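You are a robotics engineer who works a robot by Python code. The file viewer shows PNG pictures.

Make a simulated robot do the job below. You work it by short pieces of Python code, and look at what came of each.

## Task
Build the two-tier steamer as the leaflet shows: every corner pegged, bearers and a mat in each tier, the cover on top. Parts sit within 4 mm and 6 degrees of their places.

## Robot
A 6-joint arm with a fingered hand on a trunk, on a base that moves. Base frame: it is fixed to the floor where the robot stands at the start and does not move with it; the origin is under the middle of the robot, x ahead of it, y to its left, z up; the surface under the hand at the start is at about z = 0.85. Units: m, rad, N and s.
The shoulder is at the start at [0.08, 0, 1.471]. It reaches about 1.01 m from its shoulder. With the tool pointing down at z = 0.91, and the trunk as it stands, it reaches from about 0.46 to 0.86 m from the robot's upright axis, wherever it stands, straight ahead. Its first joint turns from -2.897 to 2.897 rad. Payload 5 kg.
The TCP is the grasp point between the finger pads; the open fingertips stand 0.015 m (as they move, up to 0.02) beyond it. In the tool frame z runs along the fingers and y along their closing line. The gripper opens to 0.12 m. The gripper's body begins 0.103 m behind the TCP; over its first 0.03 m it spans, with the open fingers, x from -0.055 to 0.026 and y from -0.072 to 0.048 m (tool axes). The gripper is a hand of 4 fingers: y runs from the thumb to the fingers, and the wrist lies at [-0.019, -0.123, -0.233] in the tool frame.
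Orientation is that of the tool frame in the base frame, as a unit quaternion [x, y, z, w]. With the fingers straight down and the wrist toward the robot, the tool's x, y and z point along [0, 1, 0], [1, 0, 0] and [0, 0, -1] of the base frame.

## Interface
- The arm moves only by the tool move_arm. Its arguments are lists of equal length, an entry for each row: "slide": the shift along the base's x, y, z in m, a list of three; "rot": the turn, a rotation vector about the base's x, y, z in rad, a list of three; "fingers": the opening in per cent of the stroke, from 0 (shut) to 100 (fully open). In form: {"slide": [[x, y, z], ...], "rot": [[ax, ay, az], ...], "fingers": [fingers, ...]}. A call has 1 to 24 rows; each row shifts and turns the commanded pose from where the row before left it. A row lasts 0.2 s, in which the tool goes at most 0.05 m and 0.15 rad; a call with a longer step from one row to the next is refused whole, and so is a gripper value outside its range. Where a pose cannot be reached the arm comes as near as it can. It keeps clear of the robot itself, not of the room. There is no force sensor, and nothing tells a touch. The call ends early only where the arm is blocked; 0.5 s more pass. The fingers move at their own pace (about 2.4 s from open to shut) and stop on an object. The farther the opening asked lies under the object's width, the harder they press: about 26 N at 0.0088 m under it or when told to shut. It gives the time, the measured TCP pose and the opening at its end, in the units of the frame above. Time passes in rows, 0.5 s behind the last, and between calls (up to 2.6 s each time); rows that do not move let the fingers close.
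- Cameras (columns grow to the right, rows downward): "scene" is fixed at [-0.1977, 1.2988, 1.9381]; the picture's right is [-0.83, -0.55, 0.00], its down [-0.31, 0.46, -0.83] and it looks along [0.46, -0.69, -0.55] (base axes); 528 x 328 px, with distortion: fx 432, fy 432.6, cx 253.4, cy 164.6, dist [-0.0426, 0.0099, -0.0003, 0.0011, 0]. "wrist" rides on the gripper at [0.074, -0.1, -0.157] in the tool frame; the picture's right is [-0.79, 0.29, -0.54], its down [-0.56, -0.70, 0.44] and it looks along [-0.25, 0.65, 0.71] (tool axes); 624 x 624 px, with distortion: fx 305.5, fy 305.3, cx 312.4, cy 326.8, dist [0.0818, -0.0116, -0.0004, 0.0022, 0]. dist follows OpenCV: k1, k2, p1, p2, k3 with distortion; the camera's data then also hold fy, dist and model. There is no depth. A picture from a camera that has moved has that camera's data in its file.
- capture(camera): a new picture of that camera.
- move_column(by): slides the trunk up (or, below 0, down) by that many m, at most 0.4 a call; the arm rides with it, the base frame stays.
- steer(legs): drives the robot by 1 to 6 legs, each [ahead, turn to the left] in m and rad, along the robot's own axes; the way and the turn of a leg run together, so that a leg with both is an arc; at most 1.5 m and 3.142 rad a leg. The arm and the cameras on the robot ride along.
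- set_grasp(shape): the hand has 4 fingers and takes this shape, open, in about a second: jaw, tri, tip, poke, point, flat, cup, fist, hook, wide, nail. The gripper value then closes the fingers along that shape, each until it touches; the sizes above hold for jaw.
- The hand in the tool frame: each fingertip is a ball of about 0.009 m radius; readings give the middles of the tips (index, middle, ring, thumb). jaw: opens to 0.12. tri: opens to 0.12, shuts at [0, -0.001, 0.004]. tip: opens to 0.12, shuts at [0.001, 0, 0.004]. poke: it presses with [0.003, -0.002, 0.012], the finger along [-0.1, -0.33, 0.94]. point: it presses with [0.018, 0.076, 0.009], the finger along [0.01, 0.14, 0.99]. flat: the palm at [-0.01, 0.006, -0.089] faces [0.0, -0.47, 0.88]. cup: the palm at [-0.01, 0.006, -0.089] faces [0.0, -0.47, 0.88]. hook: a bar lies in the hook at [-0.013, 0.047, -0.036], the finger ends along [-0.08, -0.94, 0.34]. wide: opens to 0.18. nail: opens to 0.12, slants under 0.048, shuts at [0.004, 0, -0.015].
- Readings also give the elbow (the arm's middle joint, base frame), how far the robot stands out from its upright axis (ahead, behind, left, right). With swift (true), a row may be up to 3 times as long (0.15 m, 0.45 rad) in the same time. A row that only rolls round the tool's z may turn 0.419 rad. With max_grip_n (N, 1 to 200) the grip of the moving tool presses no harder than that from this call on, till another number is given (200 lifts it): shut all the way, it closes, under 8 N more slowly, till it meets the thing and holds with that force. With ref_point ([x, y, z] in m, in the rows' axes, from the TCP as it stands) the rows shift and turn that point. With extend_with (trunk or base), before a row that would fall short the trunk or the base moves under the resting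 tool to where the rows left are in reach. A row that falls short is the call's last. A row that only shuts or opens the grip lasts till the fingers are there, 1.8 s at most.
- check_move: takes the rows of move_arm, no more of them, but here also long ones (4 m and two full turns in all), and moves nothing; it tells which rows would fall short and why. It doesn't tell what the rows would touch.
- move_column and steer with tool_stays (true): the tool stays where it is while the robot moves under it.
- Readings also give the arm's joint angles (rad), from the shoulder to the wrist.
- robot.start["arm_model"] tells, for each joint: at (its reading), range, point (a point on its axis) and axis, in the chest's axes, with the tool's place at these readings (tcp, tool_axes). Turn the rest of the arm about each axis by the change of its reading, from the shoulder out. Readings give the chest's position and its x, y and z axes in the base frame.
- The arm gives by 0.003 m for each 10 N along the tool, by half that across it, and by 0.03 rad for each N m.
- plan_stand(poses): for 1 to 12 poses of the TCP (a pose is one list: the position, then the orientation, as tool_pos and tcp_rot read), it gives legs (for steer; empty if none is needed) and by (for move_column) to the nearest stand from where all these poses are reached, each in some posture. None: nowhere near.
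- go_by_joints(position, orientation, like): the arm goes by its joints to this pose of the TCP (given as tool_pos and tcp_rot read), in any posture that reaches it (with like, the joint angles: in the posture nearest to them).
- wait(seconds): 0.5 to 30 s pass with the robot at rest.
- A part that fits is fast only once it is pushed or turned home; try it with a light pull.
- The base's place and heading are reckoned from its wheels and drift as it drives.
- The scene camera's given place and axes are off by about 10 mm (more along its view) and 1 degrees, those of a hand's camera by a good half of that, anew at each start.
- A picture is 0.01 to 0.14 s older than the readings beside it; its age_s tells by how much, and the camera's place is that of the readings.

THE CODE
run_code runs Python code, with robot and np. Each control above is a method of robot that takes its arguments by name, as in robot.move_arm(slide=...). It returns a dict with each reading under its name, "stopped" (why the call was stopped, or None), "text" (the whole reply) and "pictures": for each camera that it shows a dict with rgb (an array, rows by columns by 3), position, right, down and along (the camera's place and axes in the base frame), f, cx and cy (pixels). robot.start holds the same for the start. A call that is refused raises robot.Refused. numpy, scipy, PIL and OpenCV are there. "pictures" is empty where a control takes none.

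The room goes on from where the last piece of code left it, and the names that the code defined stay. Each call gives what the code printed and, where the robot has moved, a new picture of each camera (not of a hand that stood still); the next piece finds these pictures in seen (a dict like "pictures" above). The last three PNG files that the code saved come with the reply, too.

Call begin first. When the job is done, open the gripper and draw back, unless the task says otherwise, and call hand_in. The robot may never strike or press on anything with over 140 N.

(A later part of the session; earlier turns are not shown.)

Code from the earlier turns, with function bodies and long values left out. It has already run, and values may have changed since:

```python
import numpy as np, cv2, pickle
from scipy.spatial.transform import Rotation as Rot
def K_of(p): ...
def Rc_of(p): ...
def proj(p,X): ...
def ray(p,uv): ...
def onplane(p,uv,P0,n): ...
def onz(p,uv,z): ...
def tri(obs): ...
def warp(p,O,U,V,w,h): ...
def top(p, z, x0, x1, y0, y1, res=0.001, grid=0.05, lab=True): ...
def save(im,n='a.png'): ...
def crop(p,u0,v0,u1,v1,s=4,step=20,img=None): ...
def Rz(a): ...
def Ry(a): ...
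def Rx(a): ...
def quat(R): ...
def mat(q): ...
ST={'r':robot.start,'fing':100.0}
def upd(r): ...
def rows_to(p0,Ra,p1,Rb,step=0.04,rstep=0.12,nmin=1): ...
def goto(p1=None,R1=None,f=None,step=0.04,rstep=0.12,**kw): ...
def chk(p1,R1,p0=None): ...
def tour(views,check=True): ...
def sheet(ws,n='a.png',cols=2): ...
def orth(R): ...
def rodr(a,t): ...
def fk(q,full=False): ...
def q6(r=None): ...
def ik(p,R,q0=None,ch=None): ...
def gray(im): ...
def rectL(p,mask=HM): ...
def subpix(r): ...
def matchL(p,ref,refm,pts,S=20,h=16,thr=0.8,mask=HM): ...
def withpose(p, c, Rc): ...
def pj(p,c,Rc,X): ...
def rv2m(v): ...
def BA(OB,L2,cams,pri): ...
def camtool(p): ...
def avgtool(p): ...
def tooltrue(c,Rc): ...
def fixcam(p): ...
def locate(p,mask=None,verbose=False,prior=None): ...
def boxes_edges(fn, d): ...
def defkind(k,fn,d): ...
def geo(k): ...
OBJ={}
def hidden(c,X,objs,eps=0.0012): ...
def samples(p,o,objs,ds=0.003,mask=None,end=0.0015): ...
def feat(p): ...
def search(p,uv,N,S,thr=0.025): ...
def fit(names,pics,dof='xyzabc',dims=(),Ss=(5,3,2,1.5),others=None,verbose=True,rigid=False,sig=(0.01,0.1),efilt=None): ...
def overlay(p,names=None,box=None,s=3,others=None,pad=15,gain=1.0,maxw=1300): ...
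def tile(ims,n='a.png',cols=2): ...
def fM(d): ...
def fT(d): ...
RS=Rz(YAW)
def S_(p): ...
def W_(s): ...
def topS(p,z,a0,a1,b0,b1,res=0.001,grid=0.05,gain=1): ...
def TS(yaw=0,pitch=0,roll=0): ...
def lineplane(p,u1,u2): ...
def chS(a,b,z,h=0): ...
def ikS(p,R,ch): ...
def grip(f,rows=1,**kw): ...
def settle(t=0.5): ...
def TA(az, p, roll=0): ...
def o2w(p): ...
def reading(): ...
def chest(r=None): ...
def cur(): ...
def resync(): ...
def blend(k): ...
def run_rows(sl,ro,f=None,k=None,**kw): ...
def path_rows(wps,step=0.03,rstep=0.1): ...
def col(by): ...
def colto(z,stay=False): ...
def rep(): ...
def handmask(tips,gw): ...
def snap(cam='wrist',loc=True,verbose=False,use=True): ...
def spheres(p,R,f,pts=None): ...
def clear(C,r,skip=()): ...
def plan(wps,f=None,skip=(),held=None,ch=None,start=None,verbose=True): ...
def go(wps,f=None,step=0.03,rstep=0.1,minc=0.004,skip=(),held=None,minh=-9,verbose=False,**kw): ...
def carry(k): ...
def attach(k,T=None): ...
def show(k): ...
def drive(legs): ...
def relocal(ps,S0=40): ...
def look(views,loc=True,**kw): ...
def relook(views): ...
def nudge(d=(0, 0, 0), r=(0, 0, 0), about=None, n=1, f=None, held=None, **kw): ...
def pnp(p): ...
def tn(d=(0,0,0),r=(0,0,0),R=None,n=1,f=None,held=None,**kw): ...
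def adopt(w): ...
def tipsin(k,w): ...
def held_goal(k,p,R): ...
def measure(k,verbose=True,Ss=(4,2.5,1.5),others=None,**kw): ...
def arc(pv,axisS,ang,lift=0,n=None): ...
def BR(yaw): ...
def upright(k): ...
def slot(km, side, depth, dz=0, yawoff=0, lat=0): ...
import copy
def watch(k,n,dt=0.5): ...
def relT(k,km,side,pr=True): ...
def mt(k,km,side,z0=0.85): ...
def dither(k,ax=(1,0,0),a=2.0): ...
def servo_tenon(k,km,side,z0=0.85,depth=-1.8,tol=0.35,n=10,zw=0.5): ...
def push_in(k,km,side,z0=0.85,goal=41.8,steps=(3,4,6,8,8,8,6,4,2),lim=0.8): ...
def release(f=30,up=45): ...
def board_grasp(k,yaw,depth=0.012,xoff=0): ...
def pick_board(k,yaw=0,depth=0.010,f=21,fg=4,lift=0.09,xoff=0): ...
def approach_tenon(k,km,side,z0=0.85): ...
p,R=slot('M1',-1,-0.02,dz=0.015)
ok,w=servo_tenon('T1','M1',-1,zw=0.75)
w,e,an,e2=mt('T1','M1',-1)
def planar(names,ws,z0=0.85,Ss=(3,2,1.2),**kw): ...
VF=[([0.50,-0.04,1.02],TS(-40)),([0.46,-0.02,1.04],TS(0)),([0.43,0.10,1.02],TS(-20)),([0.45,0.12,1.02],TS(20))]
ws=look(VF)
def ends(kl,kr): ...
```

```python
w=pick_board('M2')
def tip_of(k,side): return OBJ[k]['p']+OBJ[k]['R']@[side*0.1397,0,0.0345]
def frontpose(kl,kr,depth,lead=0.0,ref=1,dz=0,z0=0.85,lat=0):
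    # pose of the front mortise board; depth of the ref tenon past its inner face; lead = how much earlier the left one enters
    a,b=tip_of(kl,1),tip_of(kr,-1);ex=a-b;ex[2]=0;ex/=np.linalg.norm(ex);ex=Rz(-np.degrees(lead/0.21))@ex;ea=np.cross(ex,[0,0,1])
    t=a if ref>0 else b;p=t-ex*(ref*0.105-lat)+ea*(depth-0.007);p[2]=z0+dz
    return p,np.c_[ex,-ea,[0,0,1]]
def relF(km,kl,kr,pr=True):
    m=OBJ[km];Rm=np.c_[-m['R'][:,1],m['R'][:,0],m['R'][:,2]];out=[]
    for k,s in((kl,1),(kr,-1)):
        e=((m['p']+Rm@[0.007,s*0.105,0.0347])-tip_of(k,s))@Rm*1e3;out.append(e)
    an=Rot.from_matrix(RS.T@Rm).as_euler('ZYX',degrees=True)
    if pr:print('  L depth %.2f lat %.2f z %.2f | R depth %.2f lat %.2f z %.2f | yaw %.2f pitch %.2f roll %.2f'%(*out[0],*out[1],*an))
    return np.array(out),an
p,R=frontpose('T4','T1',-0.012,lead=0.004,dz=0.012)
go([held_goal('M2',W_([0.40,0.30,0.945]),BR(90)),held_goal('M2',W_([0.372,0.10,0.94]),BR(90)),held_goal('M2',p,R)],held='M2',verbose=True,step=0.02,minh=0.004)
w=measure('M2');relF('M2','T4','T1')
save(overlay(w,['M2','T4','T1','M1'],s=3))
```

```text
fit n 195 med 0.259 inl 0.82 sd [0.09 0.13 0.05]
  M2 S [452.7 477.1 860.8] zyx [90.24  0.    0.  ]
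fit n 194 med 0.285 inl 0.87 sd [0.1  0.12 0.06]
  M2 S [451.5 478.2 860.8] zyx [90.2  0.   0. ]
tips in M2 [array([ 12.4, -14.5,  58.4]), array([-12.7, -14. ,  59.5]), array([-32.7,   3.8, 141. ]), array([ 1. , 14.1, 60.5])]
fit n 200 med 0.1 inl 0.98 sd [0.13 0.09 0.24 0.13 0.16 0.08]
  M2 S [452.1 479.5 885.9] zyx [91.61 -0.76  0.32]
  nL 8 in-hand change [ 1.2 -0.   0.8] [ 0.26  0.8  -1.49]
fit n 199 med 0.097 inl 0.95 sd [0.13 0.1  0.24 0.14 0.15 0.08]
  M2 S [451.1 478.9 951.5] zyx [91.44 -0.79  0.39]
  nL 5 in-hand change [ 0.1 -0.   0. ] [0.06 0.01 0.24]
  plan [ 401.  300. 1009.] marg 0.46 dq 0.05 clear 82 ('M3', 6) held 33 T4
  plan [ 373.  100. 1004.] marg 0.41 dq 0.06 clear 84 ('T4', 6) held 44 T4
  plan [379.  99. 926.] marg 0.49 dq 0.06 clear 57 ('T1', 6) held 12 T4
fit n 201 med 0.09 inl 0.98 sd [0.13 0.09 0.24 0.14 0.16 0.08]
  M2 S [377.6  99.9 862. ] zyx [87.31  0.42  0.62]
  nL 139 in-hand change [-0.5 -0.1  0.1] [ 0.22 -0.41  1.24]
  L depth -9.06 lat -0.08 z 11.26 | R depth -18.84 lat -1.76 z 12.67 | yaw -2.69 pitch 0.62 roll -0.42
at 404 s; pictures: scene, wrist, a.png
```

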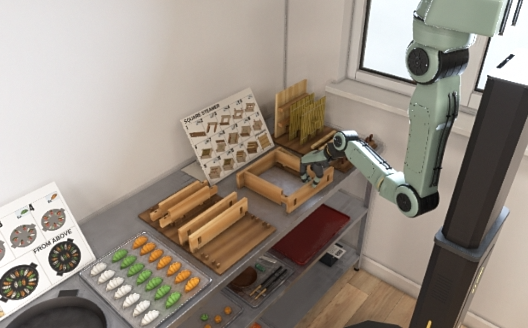

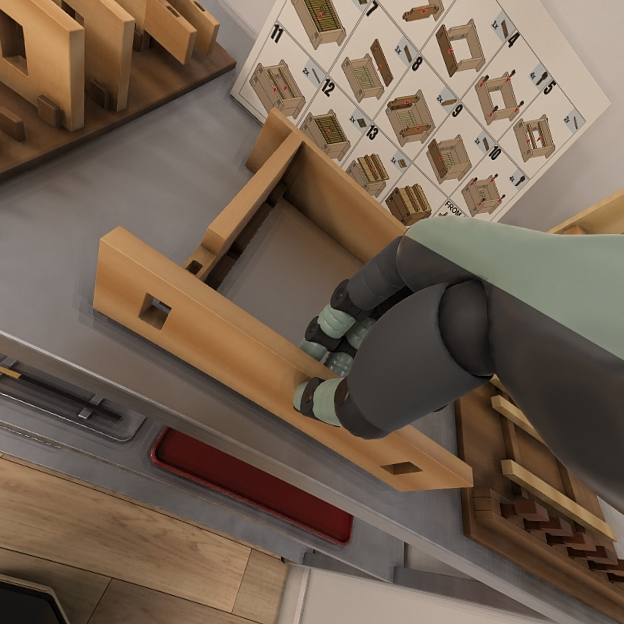

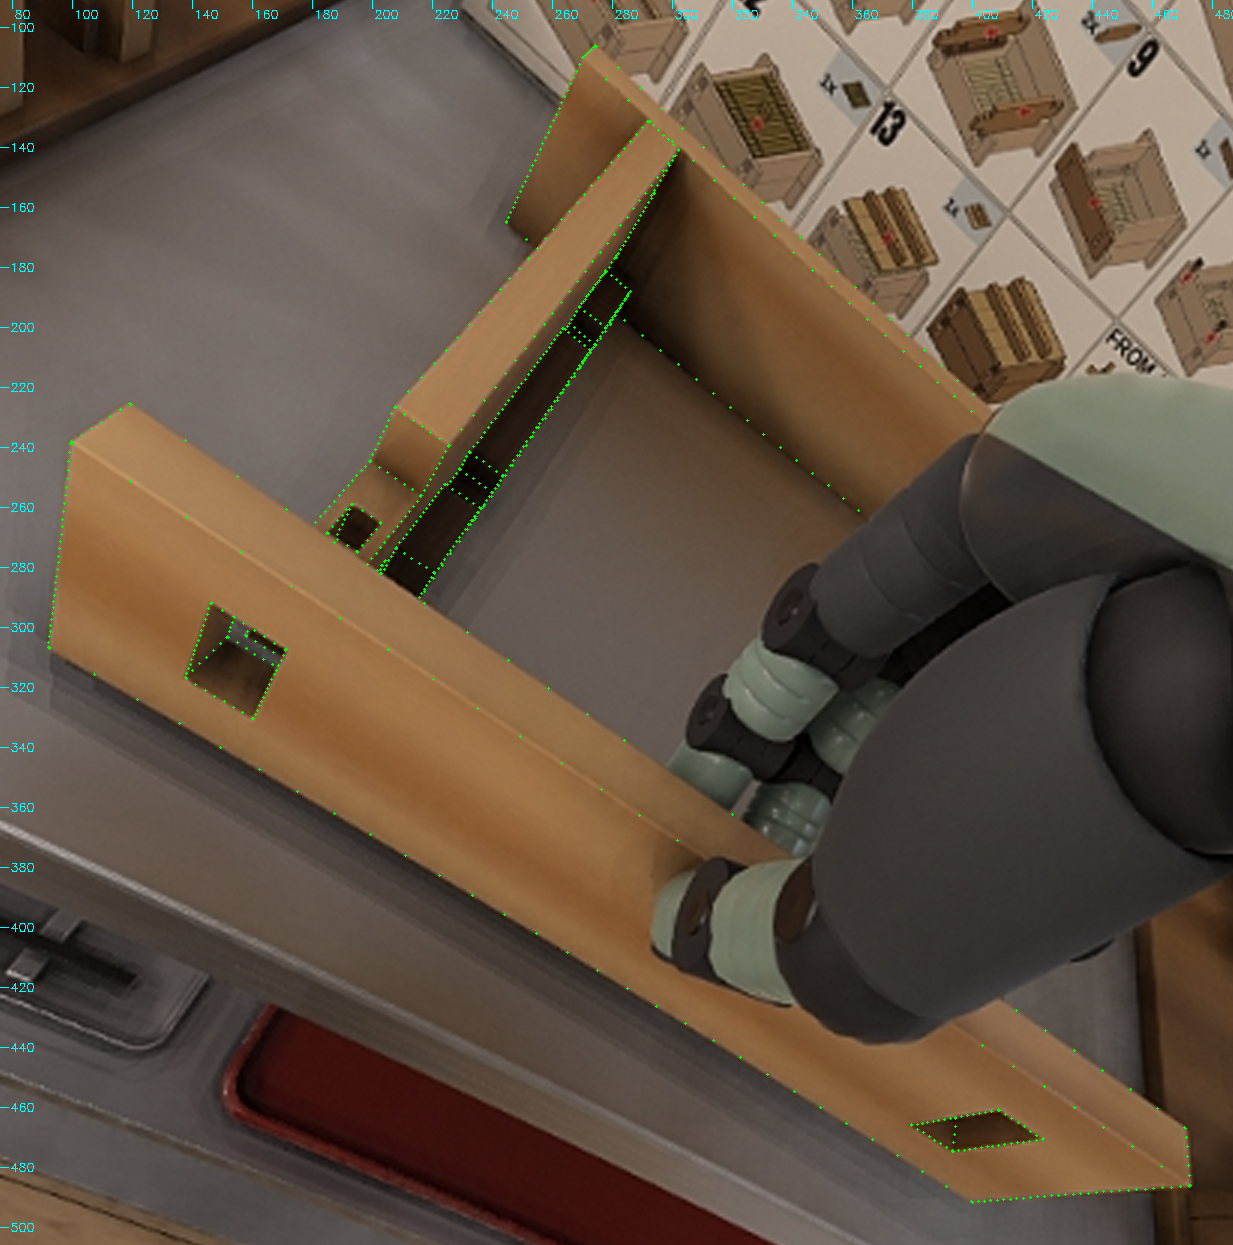

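```python
def mf(km,kl,kr,z0=0.85,chk=True):
    w=measure(km,verbose=False);sv=copy.deepcopy(OBJ[kl])
    if chk:
        fit(kl,[w],dof='xyc',Ss=(3,1.5),verbose=False);print('  left T now',(S_(tip_of(kl,1))*1e3).round(2),'nL',w['nL'])
    e,an=relF(km,kl,kr);s2=copy.deepcopy(OBJ[km]);planar([km],[w],z0,verbose=False);print(' pl',end='');e2,_=relF(km,kl,kr);OBJ[km].update(s2)
    return w,e,an,e2
for dz,dep in((0.003,-0.006),(0,-0.003)):
    go([held_goal('M2',*frontpose('T4','T1',dep,lead=0.006,dz=dz))],held='M2',step=0.005,k=0);w,e,an,e2=mf('M2','T4','T1')
save(overlay(w,['M2','T4'],box=(80,200,260,350),s=6,gain=1.4))
```

```text
left T now [398.77 204.05 884.5 ] nL 138
  L depth -5.56 lat -0.12 z 3.24 | R depth -12.12 lat -1.93 z 2.76 | yaw -1.78 pitch -0.04 roll 0.13
 pl  L depth -4.03 lat 0.82 z 0.20 | R depth -12.34 lat -1.05 z 0.20 | yaw -2.26 pitch 0.00 roll 0.00
  left T now [398.85 204.08 884.5 ] nL 133
  L depth -3.64 lat 0.55 z -0.04 | R depth -8.19 lat -1.18 z 0.14 | yaw -1.25 pitch 0.03 roll -0.05
 pl  L depth -3.78 lat 0.49 z 0.20 | R depth -8.19 lat -1.24 z 0.20 | yaw -1.21 pitch 0.00 roll 0.00
at 407 s; pictures: scene, wrist, a.png
```

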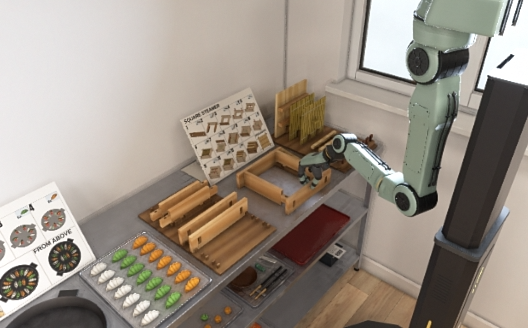

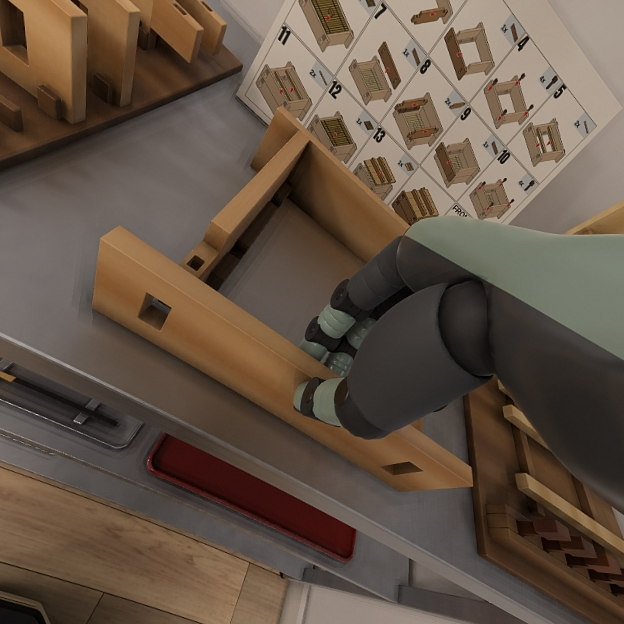

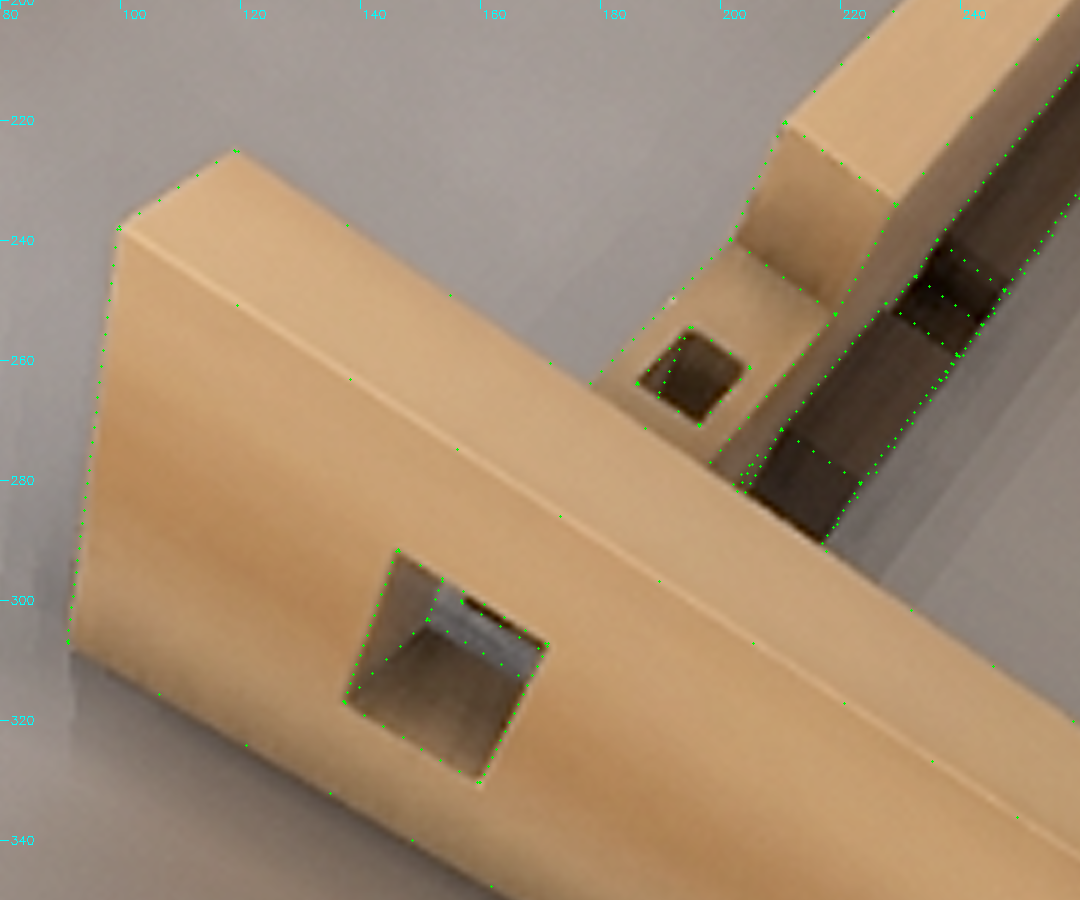

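```python
def servo_front(km,kl,kr,i,depth,z0=0.85,tol=0.35,n=8,zw=0.7,bias=0):
    for it in range(n):
        w,e,an,e2=mf(km,kl,kr,z0);lat=(1-zw)*e[i,1]+zw*e2[i,1]-bias
        if abs(lat)<tol and abs(e[i,0]-depth)<1.0:return True,w,e
        dd=depth-e[i,0]
        nudge((np.clip(dd,-3,3) if abs(dd)>0.6 else 0,-np.clip(lat,-2,2)*0.9,0),held=km,n=2)
    return False,w,e
ok,w,e=servo_front('M2','T4','T1',0,-1.7,bias=0.1)
if ok:
    nudge((4,0,0),held='M2',n=4);w,e,an,e2=mf('M2','T4','T1')
save(overlay(w,['M2','T4'],box=(80,200,260,350),s=5,gain=1.4))
```

```text
left T now [398.86 204.07 884.5 ] nL 133
  L depth -3.68 lat 0.54 z -0.01 | R depth -8.21 lat -1.20 z 0.19 | yaw -1.25 pitch -0.02 roll -0.06
 pl  L depth -3.81 lat 0.48 z 0.20 | R depth -8.20 lat -1.25 z 0.20 | yaw -1.21 pitch 0.00 roll 0.00
  left T now [398.95 204.14 884.5 ] nL 134
  L depth -2.45 lat 0.26 z 0.10 | R depth -6.63 lat -1.40 z 0.31 | yaw -1.18 pitch 0.19 roll -0.06
 pl  L depth -2.48 lat 0.24 z 0.20 | R depth -6.60 lat -1.41 z 0.20 | yaw -1.16 pitch 0.00 roll 0.00
  left T now [398.79 204.02 884.5 ] nL 136
  L depth 2.17 lat -0.03 z -0.10 | R depth -1.93 lat -1.81 z 0.11 | yaw -1.11 pitch -0.25 roll -0.05
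 pl  L depth 2.01 lat -0.11 z 0.20 | R depth -1.92 lat -1.89 z 0.20 | yaw -1.06 pitch 0.00 roll 0.00
at 410 s; pictures: scene, wrist, a.png
```

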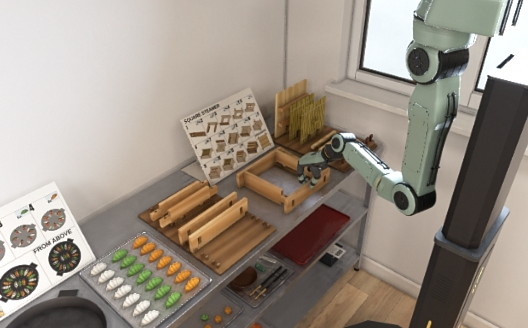

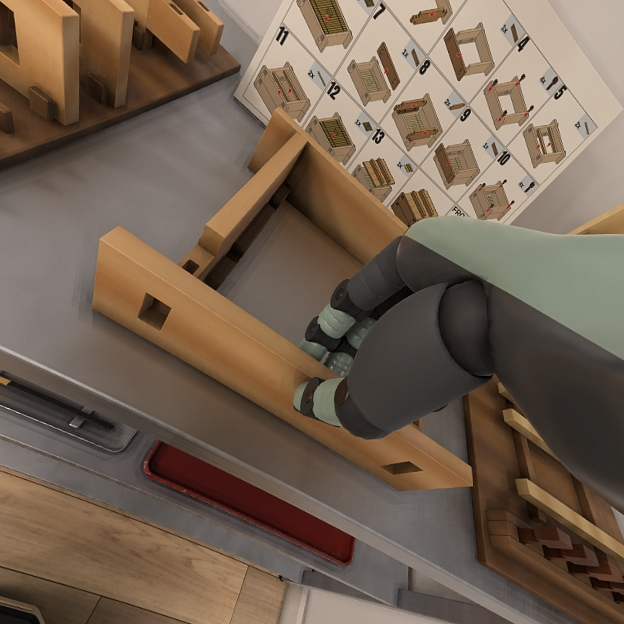

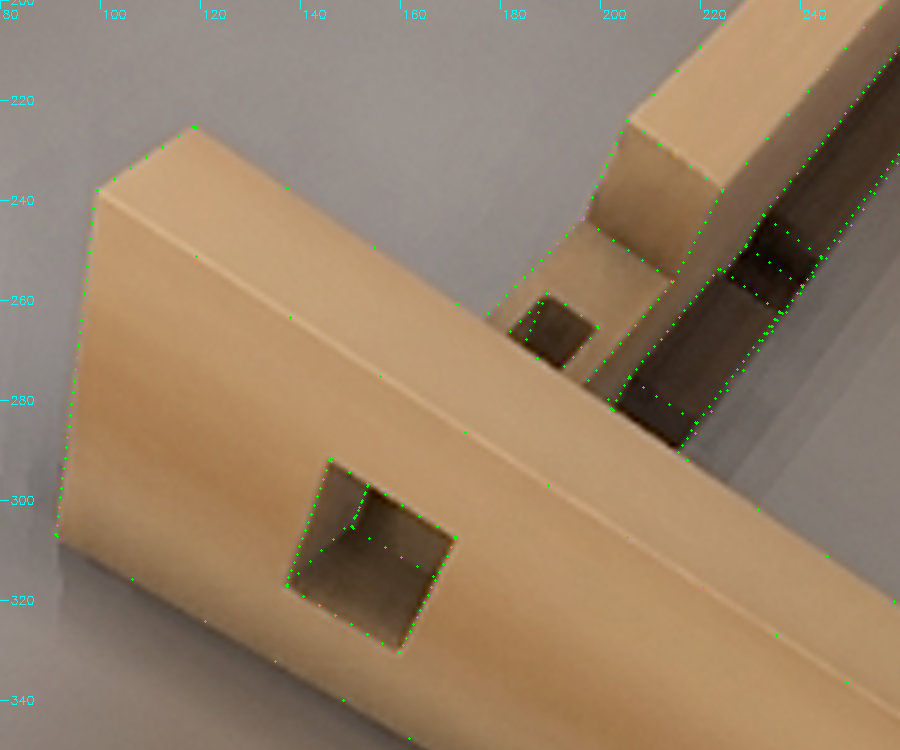

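```python
ok,w,e=servo_front('M2','T4','T1',1,-1.7)
if ok:
    nudge((4,0,0),held='M2',n=4);w,e,an,e2=mf('M2','T4','T1')
    nudge((5,0,0),held='M2',n=4);w,e,an,e2=mf('M2','T4','T1')
    fit('M1',[w],dof='xyc',Ss=(3,1.5))
save(overlay(w,['M2','T4','T1'],box=(80,180,500,520),s=3,gain=1.4))
```

```text
left T now [398.81 204.03 884.5 ] nL 136
  L depth 2.07 lat -0.06 z -0.04 | R depth -1.99 lat -1.83 z 0.19 | yaw -1.10 pitch -0.34 roll -0.06
 pl  L depth 1.95 lat -0.11 z 0.20 | R depth -1.96 lat -1.88 z 0.20 | yaw -1.06 pitch 0.00 roll 0.00
  left T now [398.97 205.05 884.5 ] nL 134
  L depth 1.70 lat 0.76 z 0.01 | R depth -1.93 lat 0.01 z 0.26 | yaw -1.03 pitch -0.20 roll -0.07
 pl  L depth 1.59 lat 0.71 z 0.20 | R depth -1.91 lat -0.03 z 0.20 | yaw -0.99 pitch 0.00 roll 0.00
  left T now [399.08 205.67 884.5 ] nL 136
  L depth 6.35 lat 0.32 z 0.00 | R depth 1.52 lat 0.17 z 0.09 | yaw -1.38 pitch 0.94 roll -0.04
 pl  L depth 6.55 lat 0.38 z 0.20 | R depth 1.55 lat 0.22 z 0.20 | yaw -1.43 pitch 0.00 roll 0.00
  left T now [399.23 206.1  884.5 ] nL 136
  L depth 9.18 lat 0.49 z 0.44 | R depth 6.64 lat 0.81 z 0.47 | yaw -0.80 pitch 1.26 roll -0.02
 pl  L depth 9.80 lat 0.70 z 0.20 | R depth 6.56 lat 1.02 z 0.20 | yaw -0.99 pitch 0.00 roll 0.00
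fit n 92 med 0.099 inl 0.91 sd [0.58 0.17 0.44]
  M1 S [644.9  99.4 850. ] zyx [90.11  0.    0.  ]
at 415 s; pictures: scene, wrist, a.png
```

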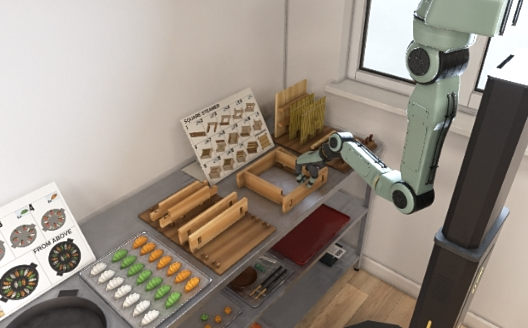

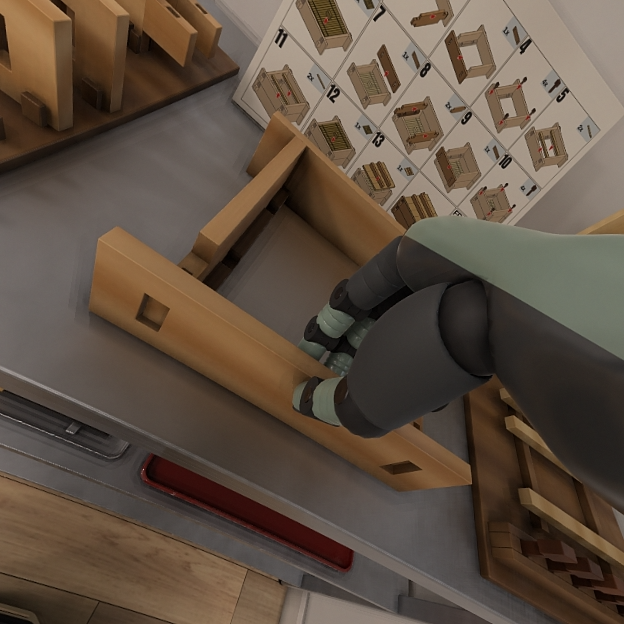

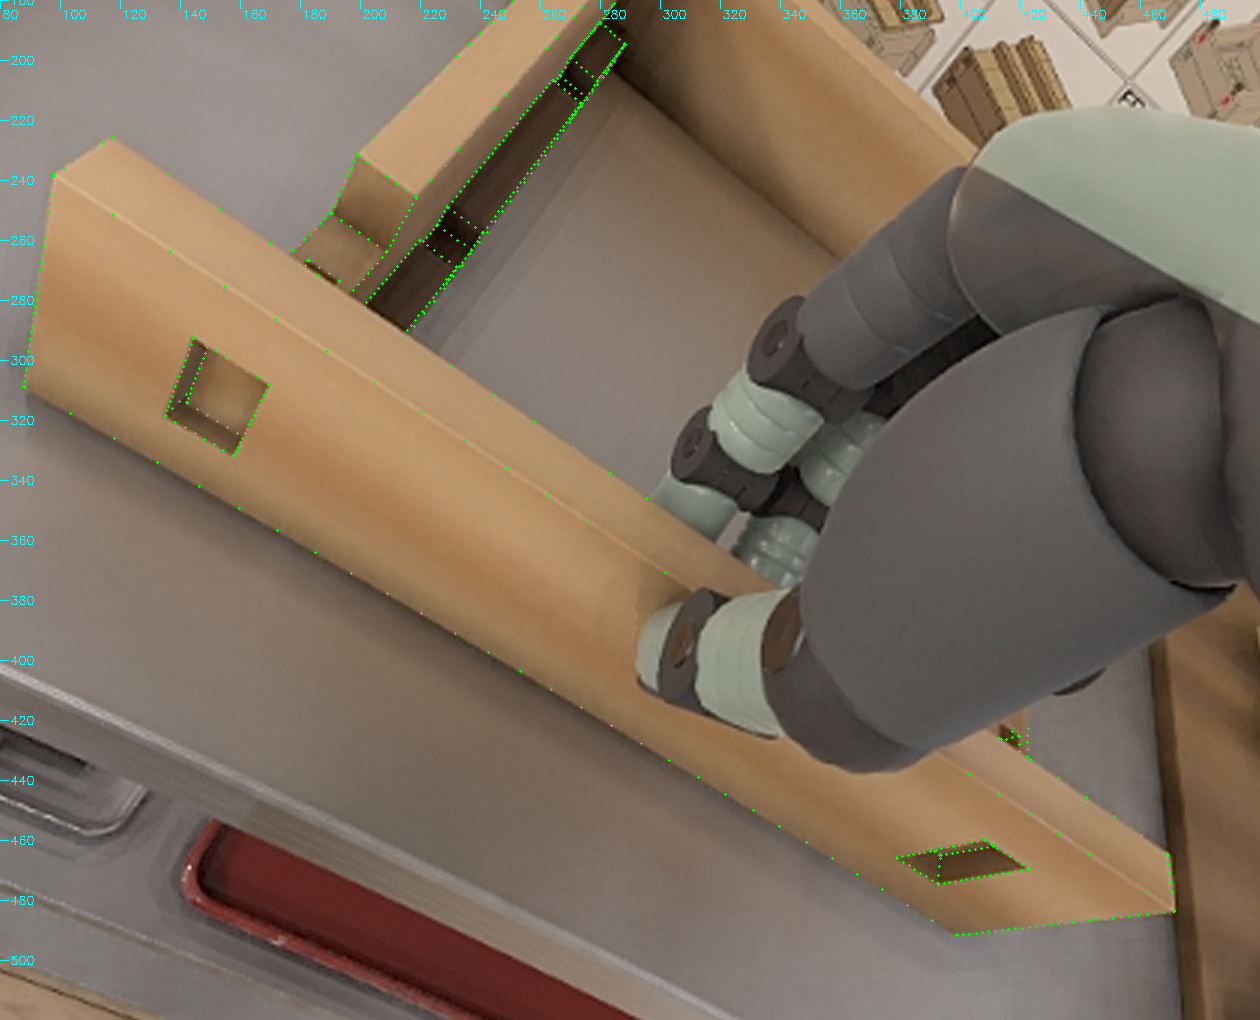

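```python
def push_front(km,kl,kr,z0=0.85,goal=42.0,steps=(4,6,8,8,8,6,4,3,2),lim=1.5):
    t0=S_(tip_of(kl,1))*1e3;e,an=relF(km,kl,kr,pr=False)
    for st in steps:
        d=min(st,goal-e[:,0].mean())
        if d<0.4:break
        dy=np.degrees((e[0,0]-e[1,0])/210)
        nudge((d,0,0),(0,0,np.clip(dy,-0.5,0.5) if abs(dy)>0.35 else 0),about=OBJ[km]['p'],held=km,n=max(2,int(d/1.5)))
        w=measure(km,verbose=False);fit(kl,[w],dof='xyc',Ss=(4,2,1.5),verbose=False);e,an=relF(km,kl,kr);dm=S_(tip_of(kl,1))*1e3-t0;print('    T moved',dm.round(2))
        if dm[0]>lim:print('T gives');break
    return w
nudge((0,-0.5,0.5),held='M2')
w=push_front('M2','T4','T1')
save(overlay(w,['M2','T4','T1'],box=(80,180,500,560),s=3,gain=1.4))
```

```text
L depth 12.77 lat -0.19 z 0.11 | R depth 12.46 lat -0.11 z 0.21 | yaw -0.17 pitch 0.56 roll -0.03
    T moved [-0.06 -0.26  0.  ]
  L depth 18.92 lat 0.44 z 0.39 | R depth 18.48 lat 0.64 z 0.52 | yaw -0.19 pitch 1.26 roll -0.04
    T moved [-0.11 -0.14  0.  ]
  L depth 25.93 lat 0.16 z 0.94 | R depth 25.79 lat 0.57 z 1.19 | yaw -0.20 pitch 2.04 roll -0.07
    T moved [0.21 0.08 0.  ]
  L depth 32.51 lat 0.12 z 1.50 | R depth 32.89 lat 0.54 z 2.00 | yaw -0.05 pitch 3.19 roll -0.13
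    T moved [0.2  0.08 0.  ]
  L depth 38.54 lat -0.28 z 1.83 | R depth 43.14 lat 0.01 z 2.51 | yaw 0.50 pitch 3.15 roll -0.11
    T moved [ 2.39 -0.02  0.  ]
T gives
at 424 s; pictures: scene, wrist, a.png
```

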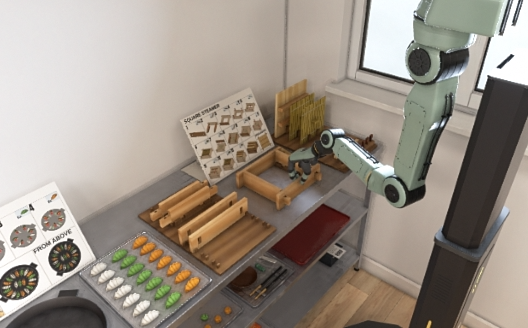

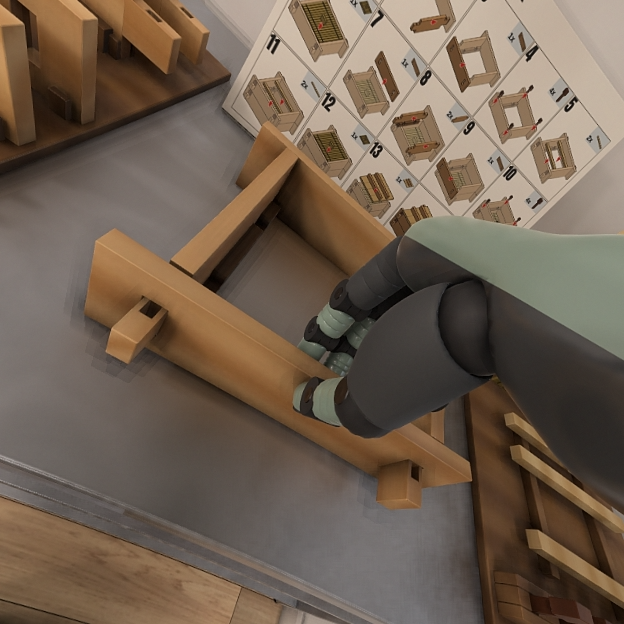

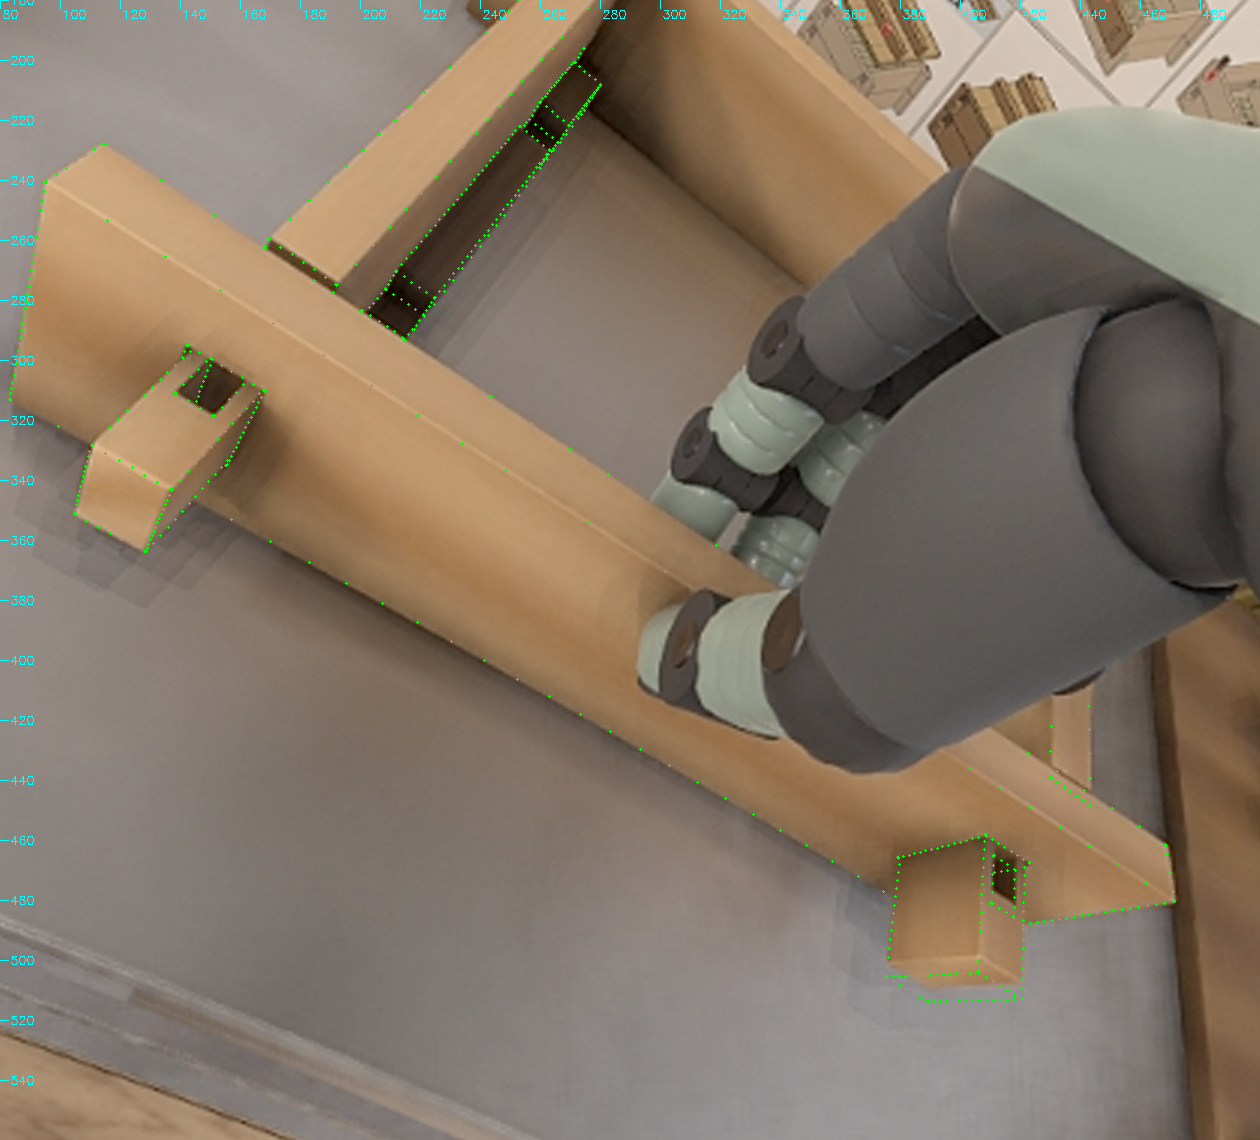

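```python
nudge((-1,0,-1),held='M2');release()
VF=[([0.50,-0.04,1.03],TS(-40)),([0.43,-0.02,1.03],TS(0)),([0.42,0.10,1.02],TS(-20)),([0.55,0.16,1.03],TS(-30)),([0.62,0.10,1.03],TS(10))]
ws=look(VF)
T1S=['M1','T4','T1','M2']
OBJ['T1']['p']+=W_([0.002,0,0]);OBJ['M1']['p']+=W_([0.002,0,0]);OBJ['M2']['p']+=W_([0.0,0,0])
planar(T1S,ws,Ss=(4,3,2,1.2))
relT('T4','M1',1);relT('T1','M1',-1);relF('M2','T4','T1')
tile([overlay(w,T1S,s=1.4) for w in ws[1:]])
```

```text
fit n 2788 med 0.13 inl 0.97 sd [0.07 0.08 0.05]
  M1 S [646.8  99.2 850. ] zyx [90.04  0.    0.  ]
  T4 S [541.2 205.  850. ] zyx [179.45   0.     0.  ]
  T1 S [541.3  -4.8 850. ] zyx [-0.39  0.    0.  ]
  M2 S [432.1 101.3 850. ] zyx [90.61  0.    0.  ]
  tip depth 41.14 lat -0.58 z 0.00 | yaw -0.59 pitch 0.00 roll 0.00
  tip depth 41.18 lat -0.03 z 0.00 | yaw -0.43 pitch 0.00 roll 0.00
  L depth 36.48 lat -0.43 z 0.20 | R depth 38.55 lat -0.17 z 0.20 | yaw 0.61 pitch 0.00 roll 0.00
at 440 s; pictures: scene, wrist, a.png
```

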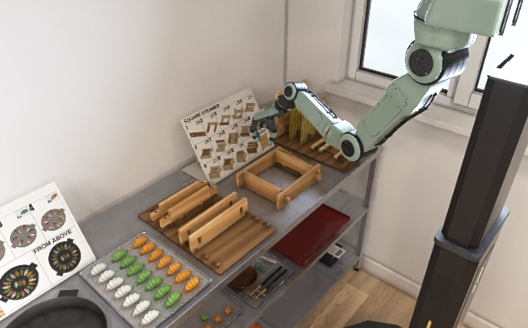

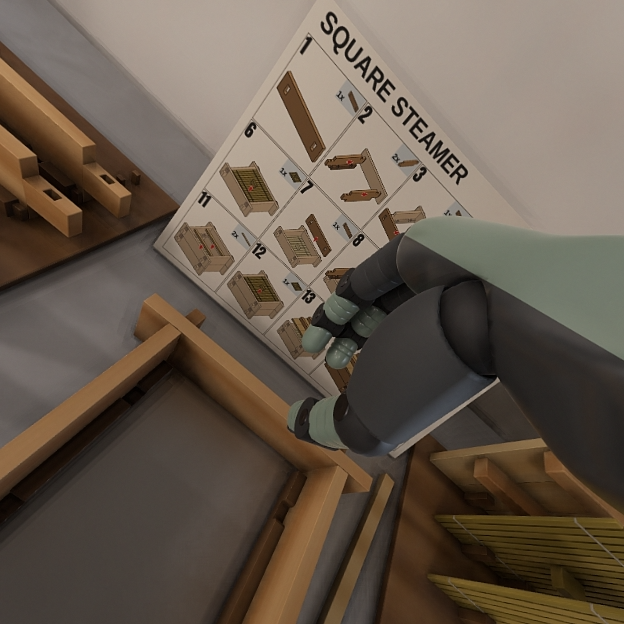

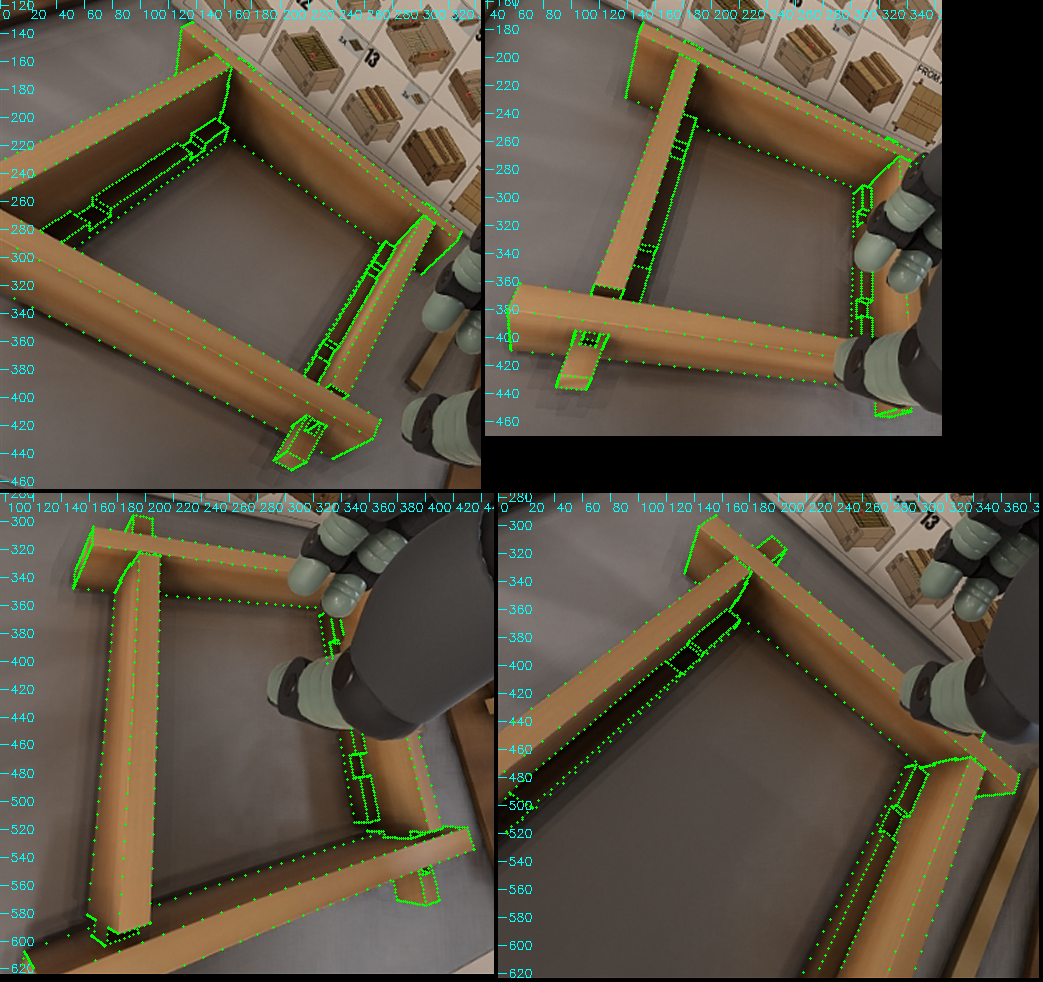

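```python
grip(50);settle();th=np.array(ST['r']['fingertips'][3]);print(th)
Rg=TS(0);tp=W_([0.4251-0.009-0.006,0.104,0.877])-Rg@th
go([(tp+[0,0,0.09],Rg)]);go([(tp,Rg)],step=0.012,minc=-0.002,verbose=True);settle();w=snap();adopt(w)
def thumbS(w): return S_(w['T']+w['TR']@np.array(w['tips'][3]))*1e3
print(thumbS(w))
for d in (6,2.5,1.5,1):
    nudge((d,0,0),n=max(2,int(d)));settle();w=snap();planar(['M2','T4'],[w],Ss=(4,2,1.2),verbose=False);print(thumbS(w).round(1),S_(OBJ['T4']['p']).round(4));e,an=relF('M2','T4','T1')
    if e[0,0]>41.0:break
save(overlay(w,['M2','T4','T1'],s=3,gain=1.4))
```

```text
[ 0.0001 -0.0396  0.0032]
  plan [450. 104. 880.] marg 0.75 dq 0.06 clear 4 ('M2', 9)
[409.4523 104.3421 876.8037]
[415.8 103.5 877.2] [0.5413 0.2049 0.85  ]
  L depth 36.51 lat -0.42 z 0.20 | R depth 38.77 lat -0.46 z 0.20 | yaw 0.62 pitch 0.00 roll 0.00
[416.8 104.  877.4] [0.5411 0.2049 0.85  ]
  L depth 38.85 lat -0.12 z 0.20 | R depth 40.70 lat -0.16 z 0.20 | yaw 0.57 pitch 0.00 roll 0.00
[419.5 103.8 876.3] [0.5417 0.205  0.85  ]
  L depth 41.09 lat -0.17 z 0.20 | R depth 41.79 lat 0.03 z 0.20 | yaw 0.09 pitch 0.00 roll 0.00
at 450 s; pictures: scene, wrist, a.png
```

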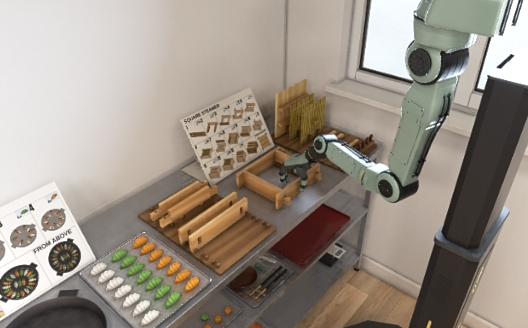

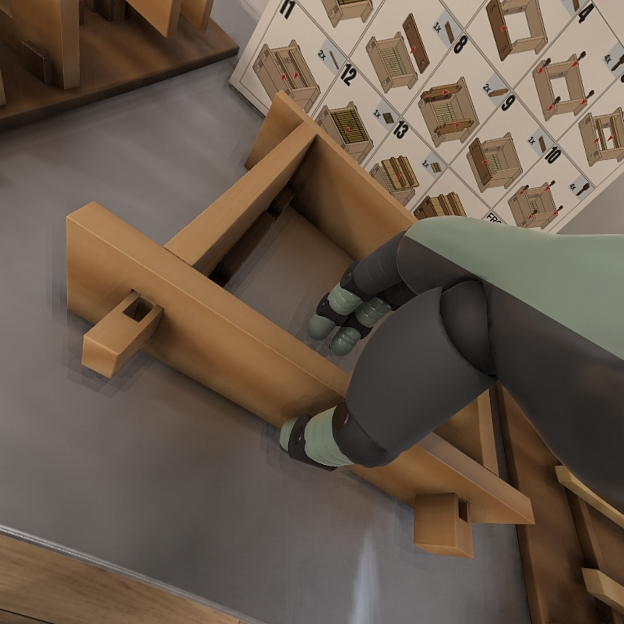

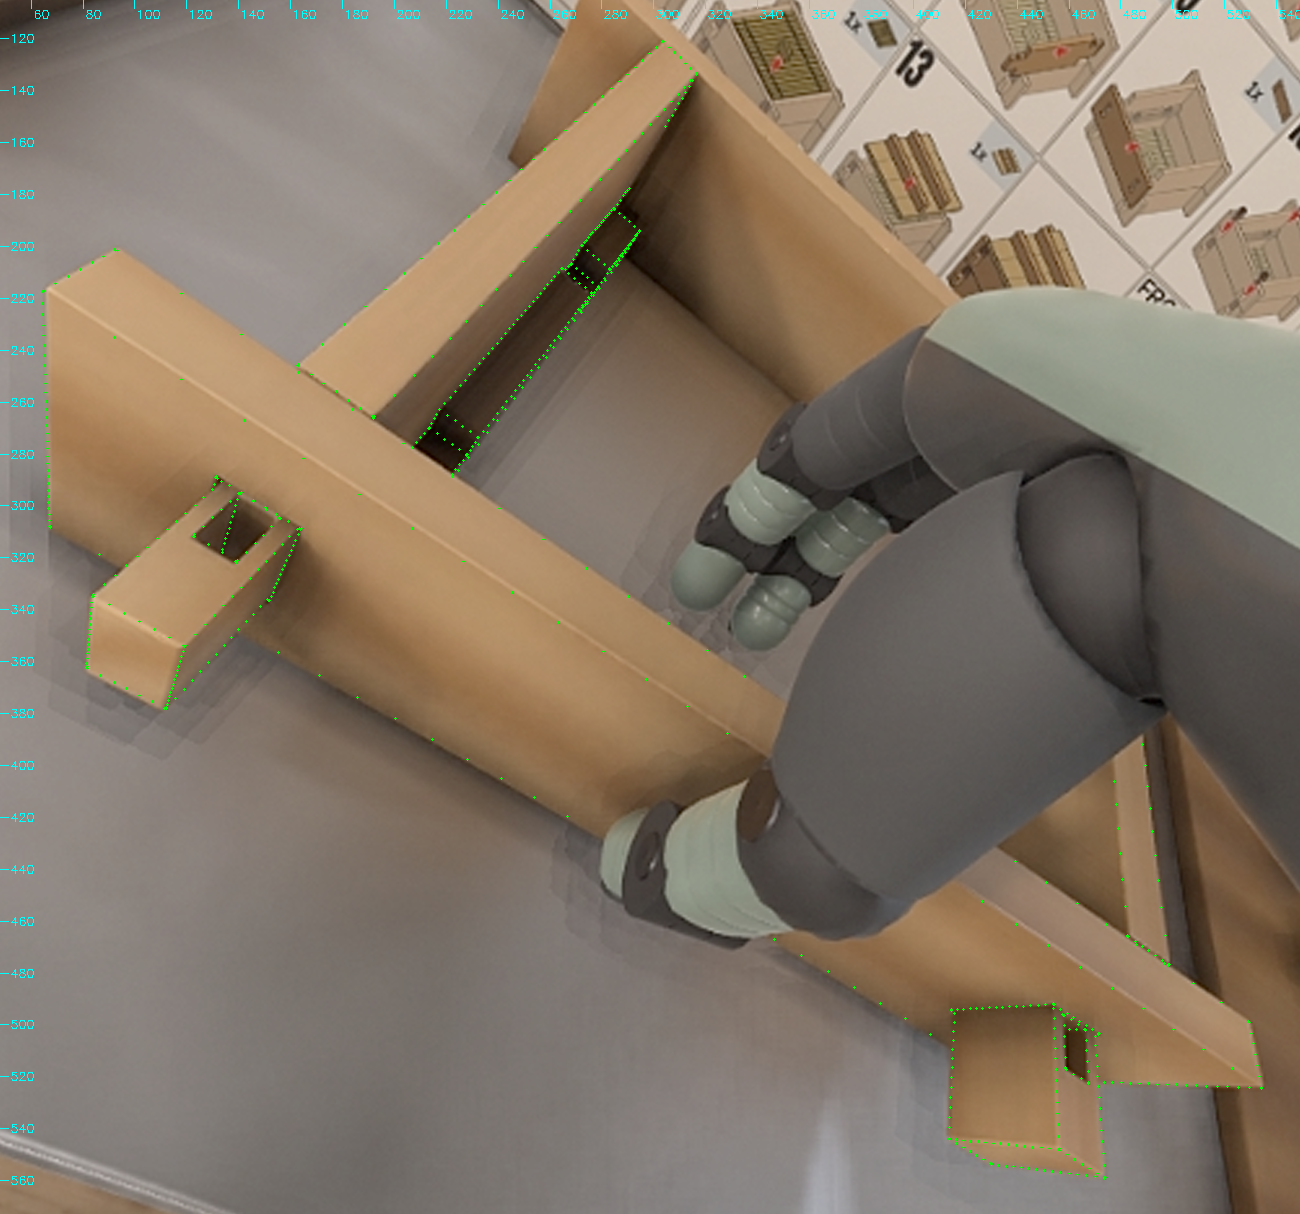

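```python
nudge((-5,0,0),n=2);nudge((0,0,90),n=4);grip(20)
VP=[([0.36,-0.20,1.0],TS(-45)),([0.33,-0.20,0.96],TS(-75)),([0.42,-0.27,0.98],TS(-30)),([0.33,-0.28,0.95],TS(-30,-25)),([0.40,-0.14,0.97],TS(-100))]
for p,R in VP: print(plan([(W_(p),R)],verbose=False).round(3))
wp_=look(VP)
sheet(wp_[:4],'a.png');save(wp_[4]['rgb'],'b.png')
```

```text
[0.688 0.039 9.   ]
[0.681 0.034 9.   ]
[0.724 0.038 9.   ]
[0.712 0.03  9.   ]
[0.446 0.037 9.   ]
at 467 s; pictures: scene, wrist, a.png, b.png
```

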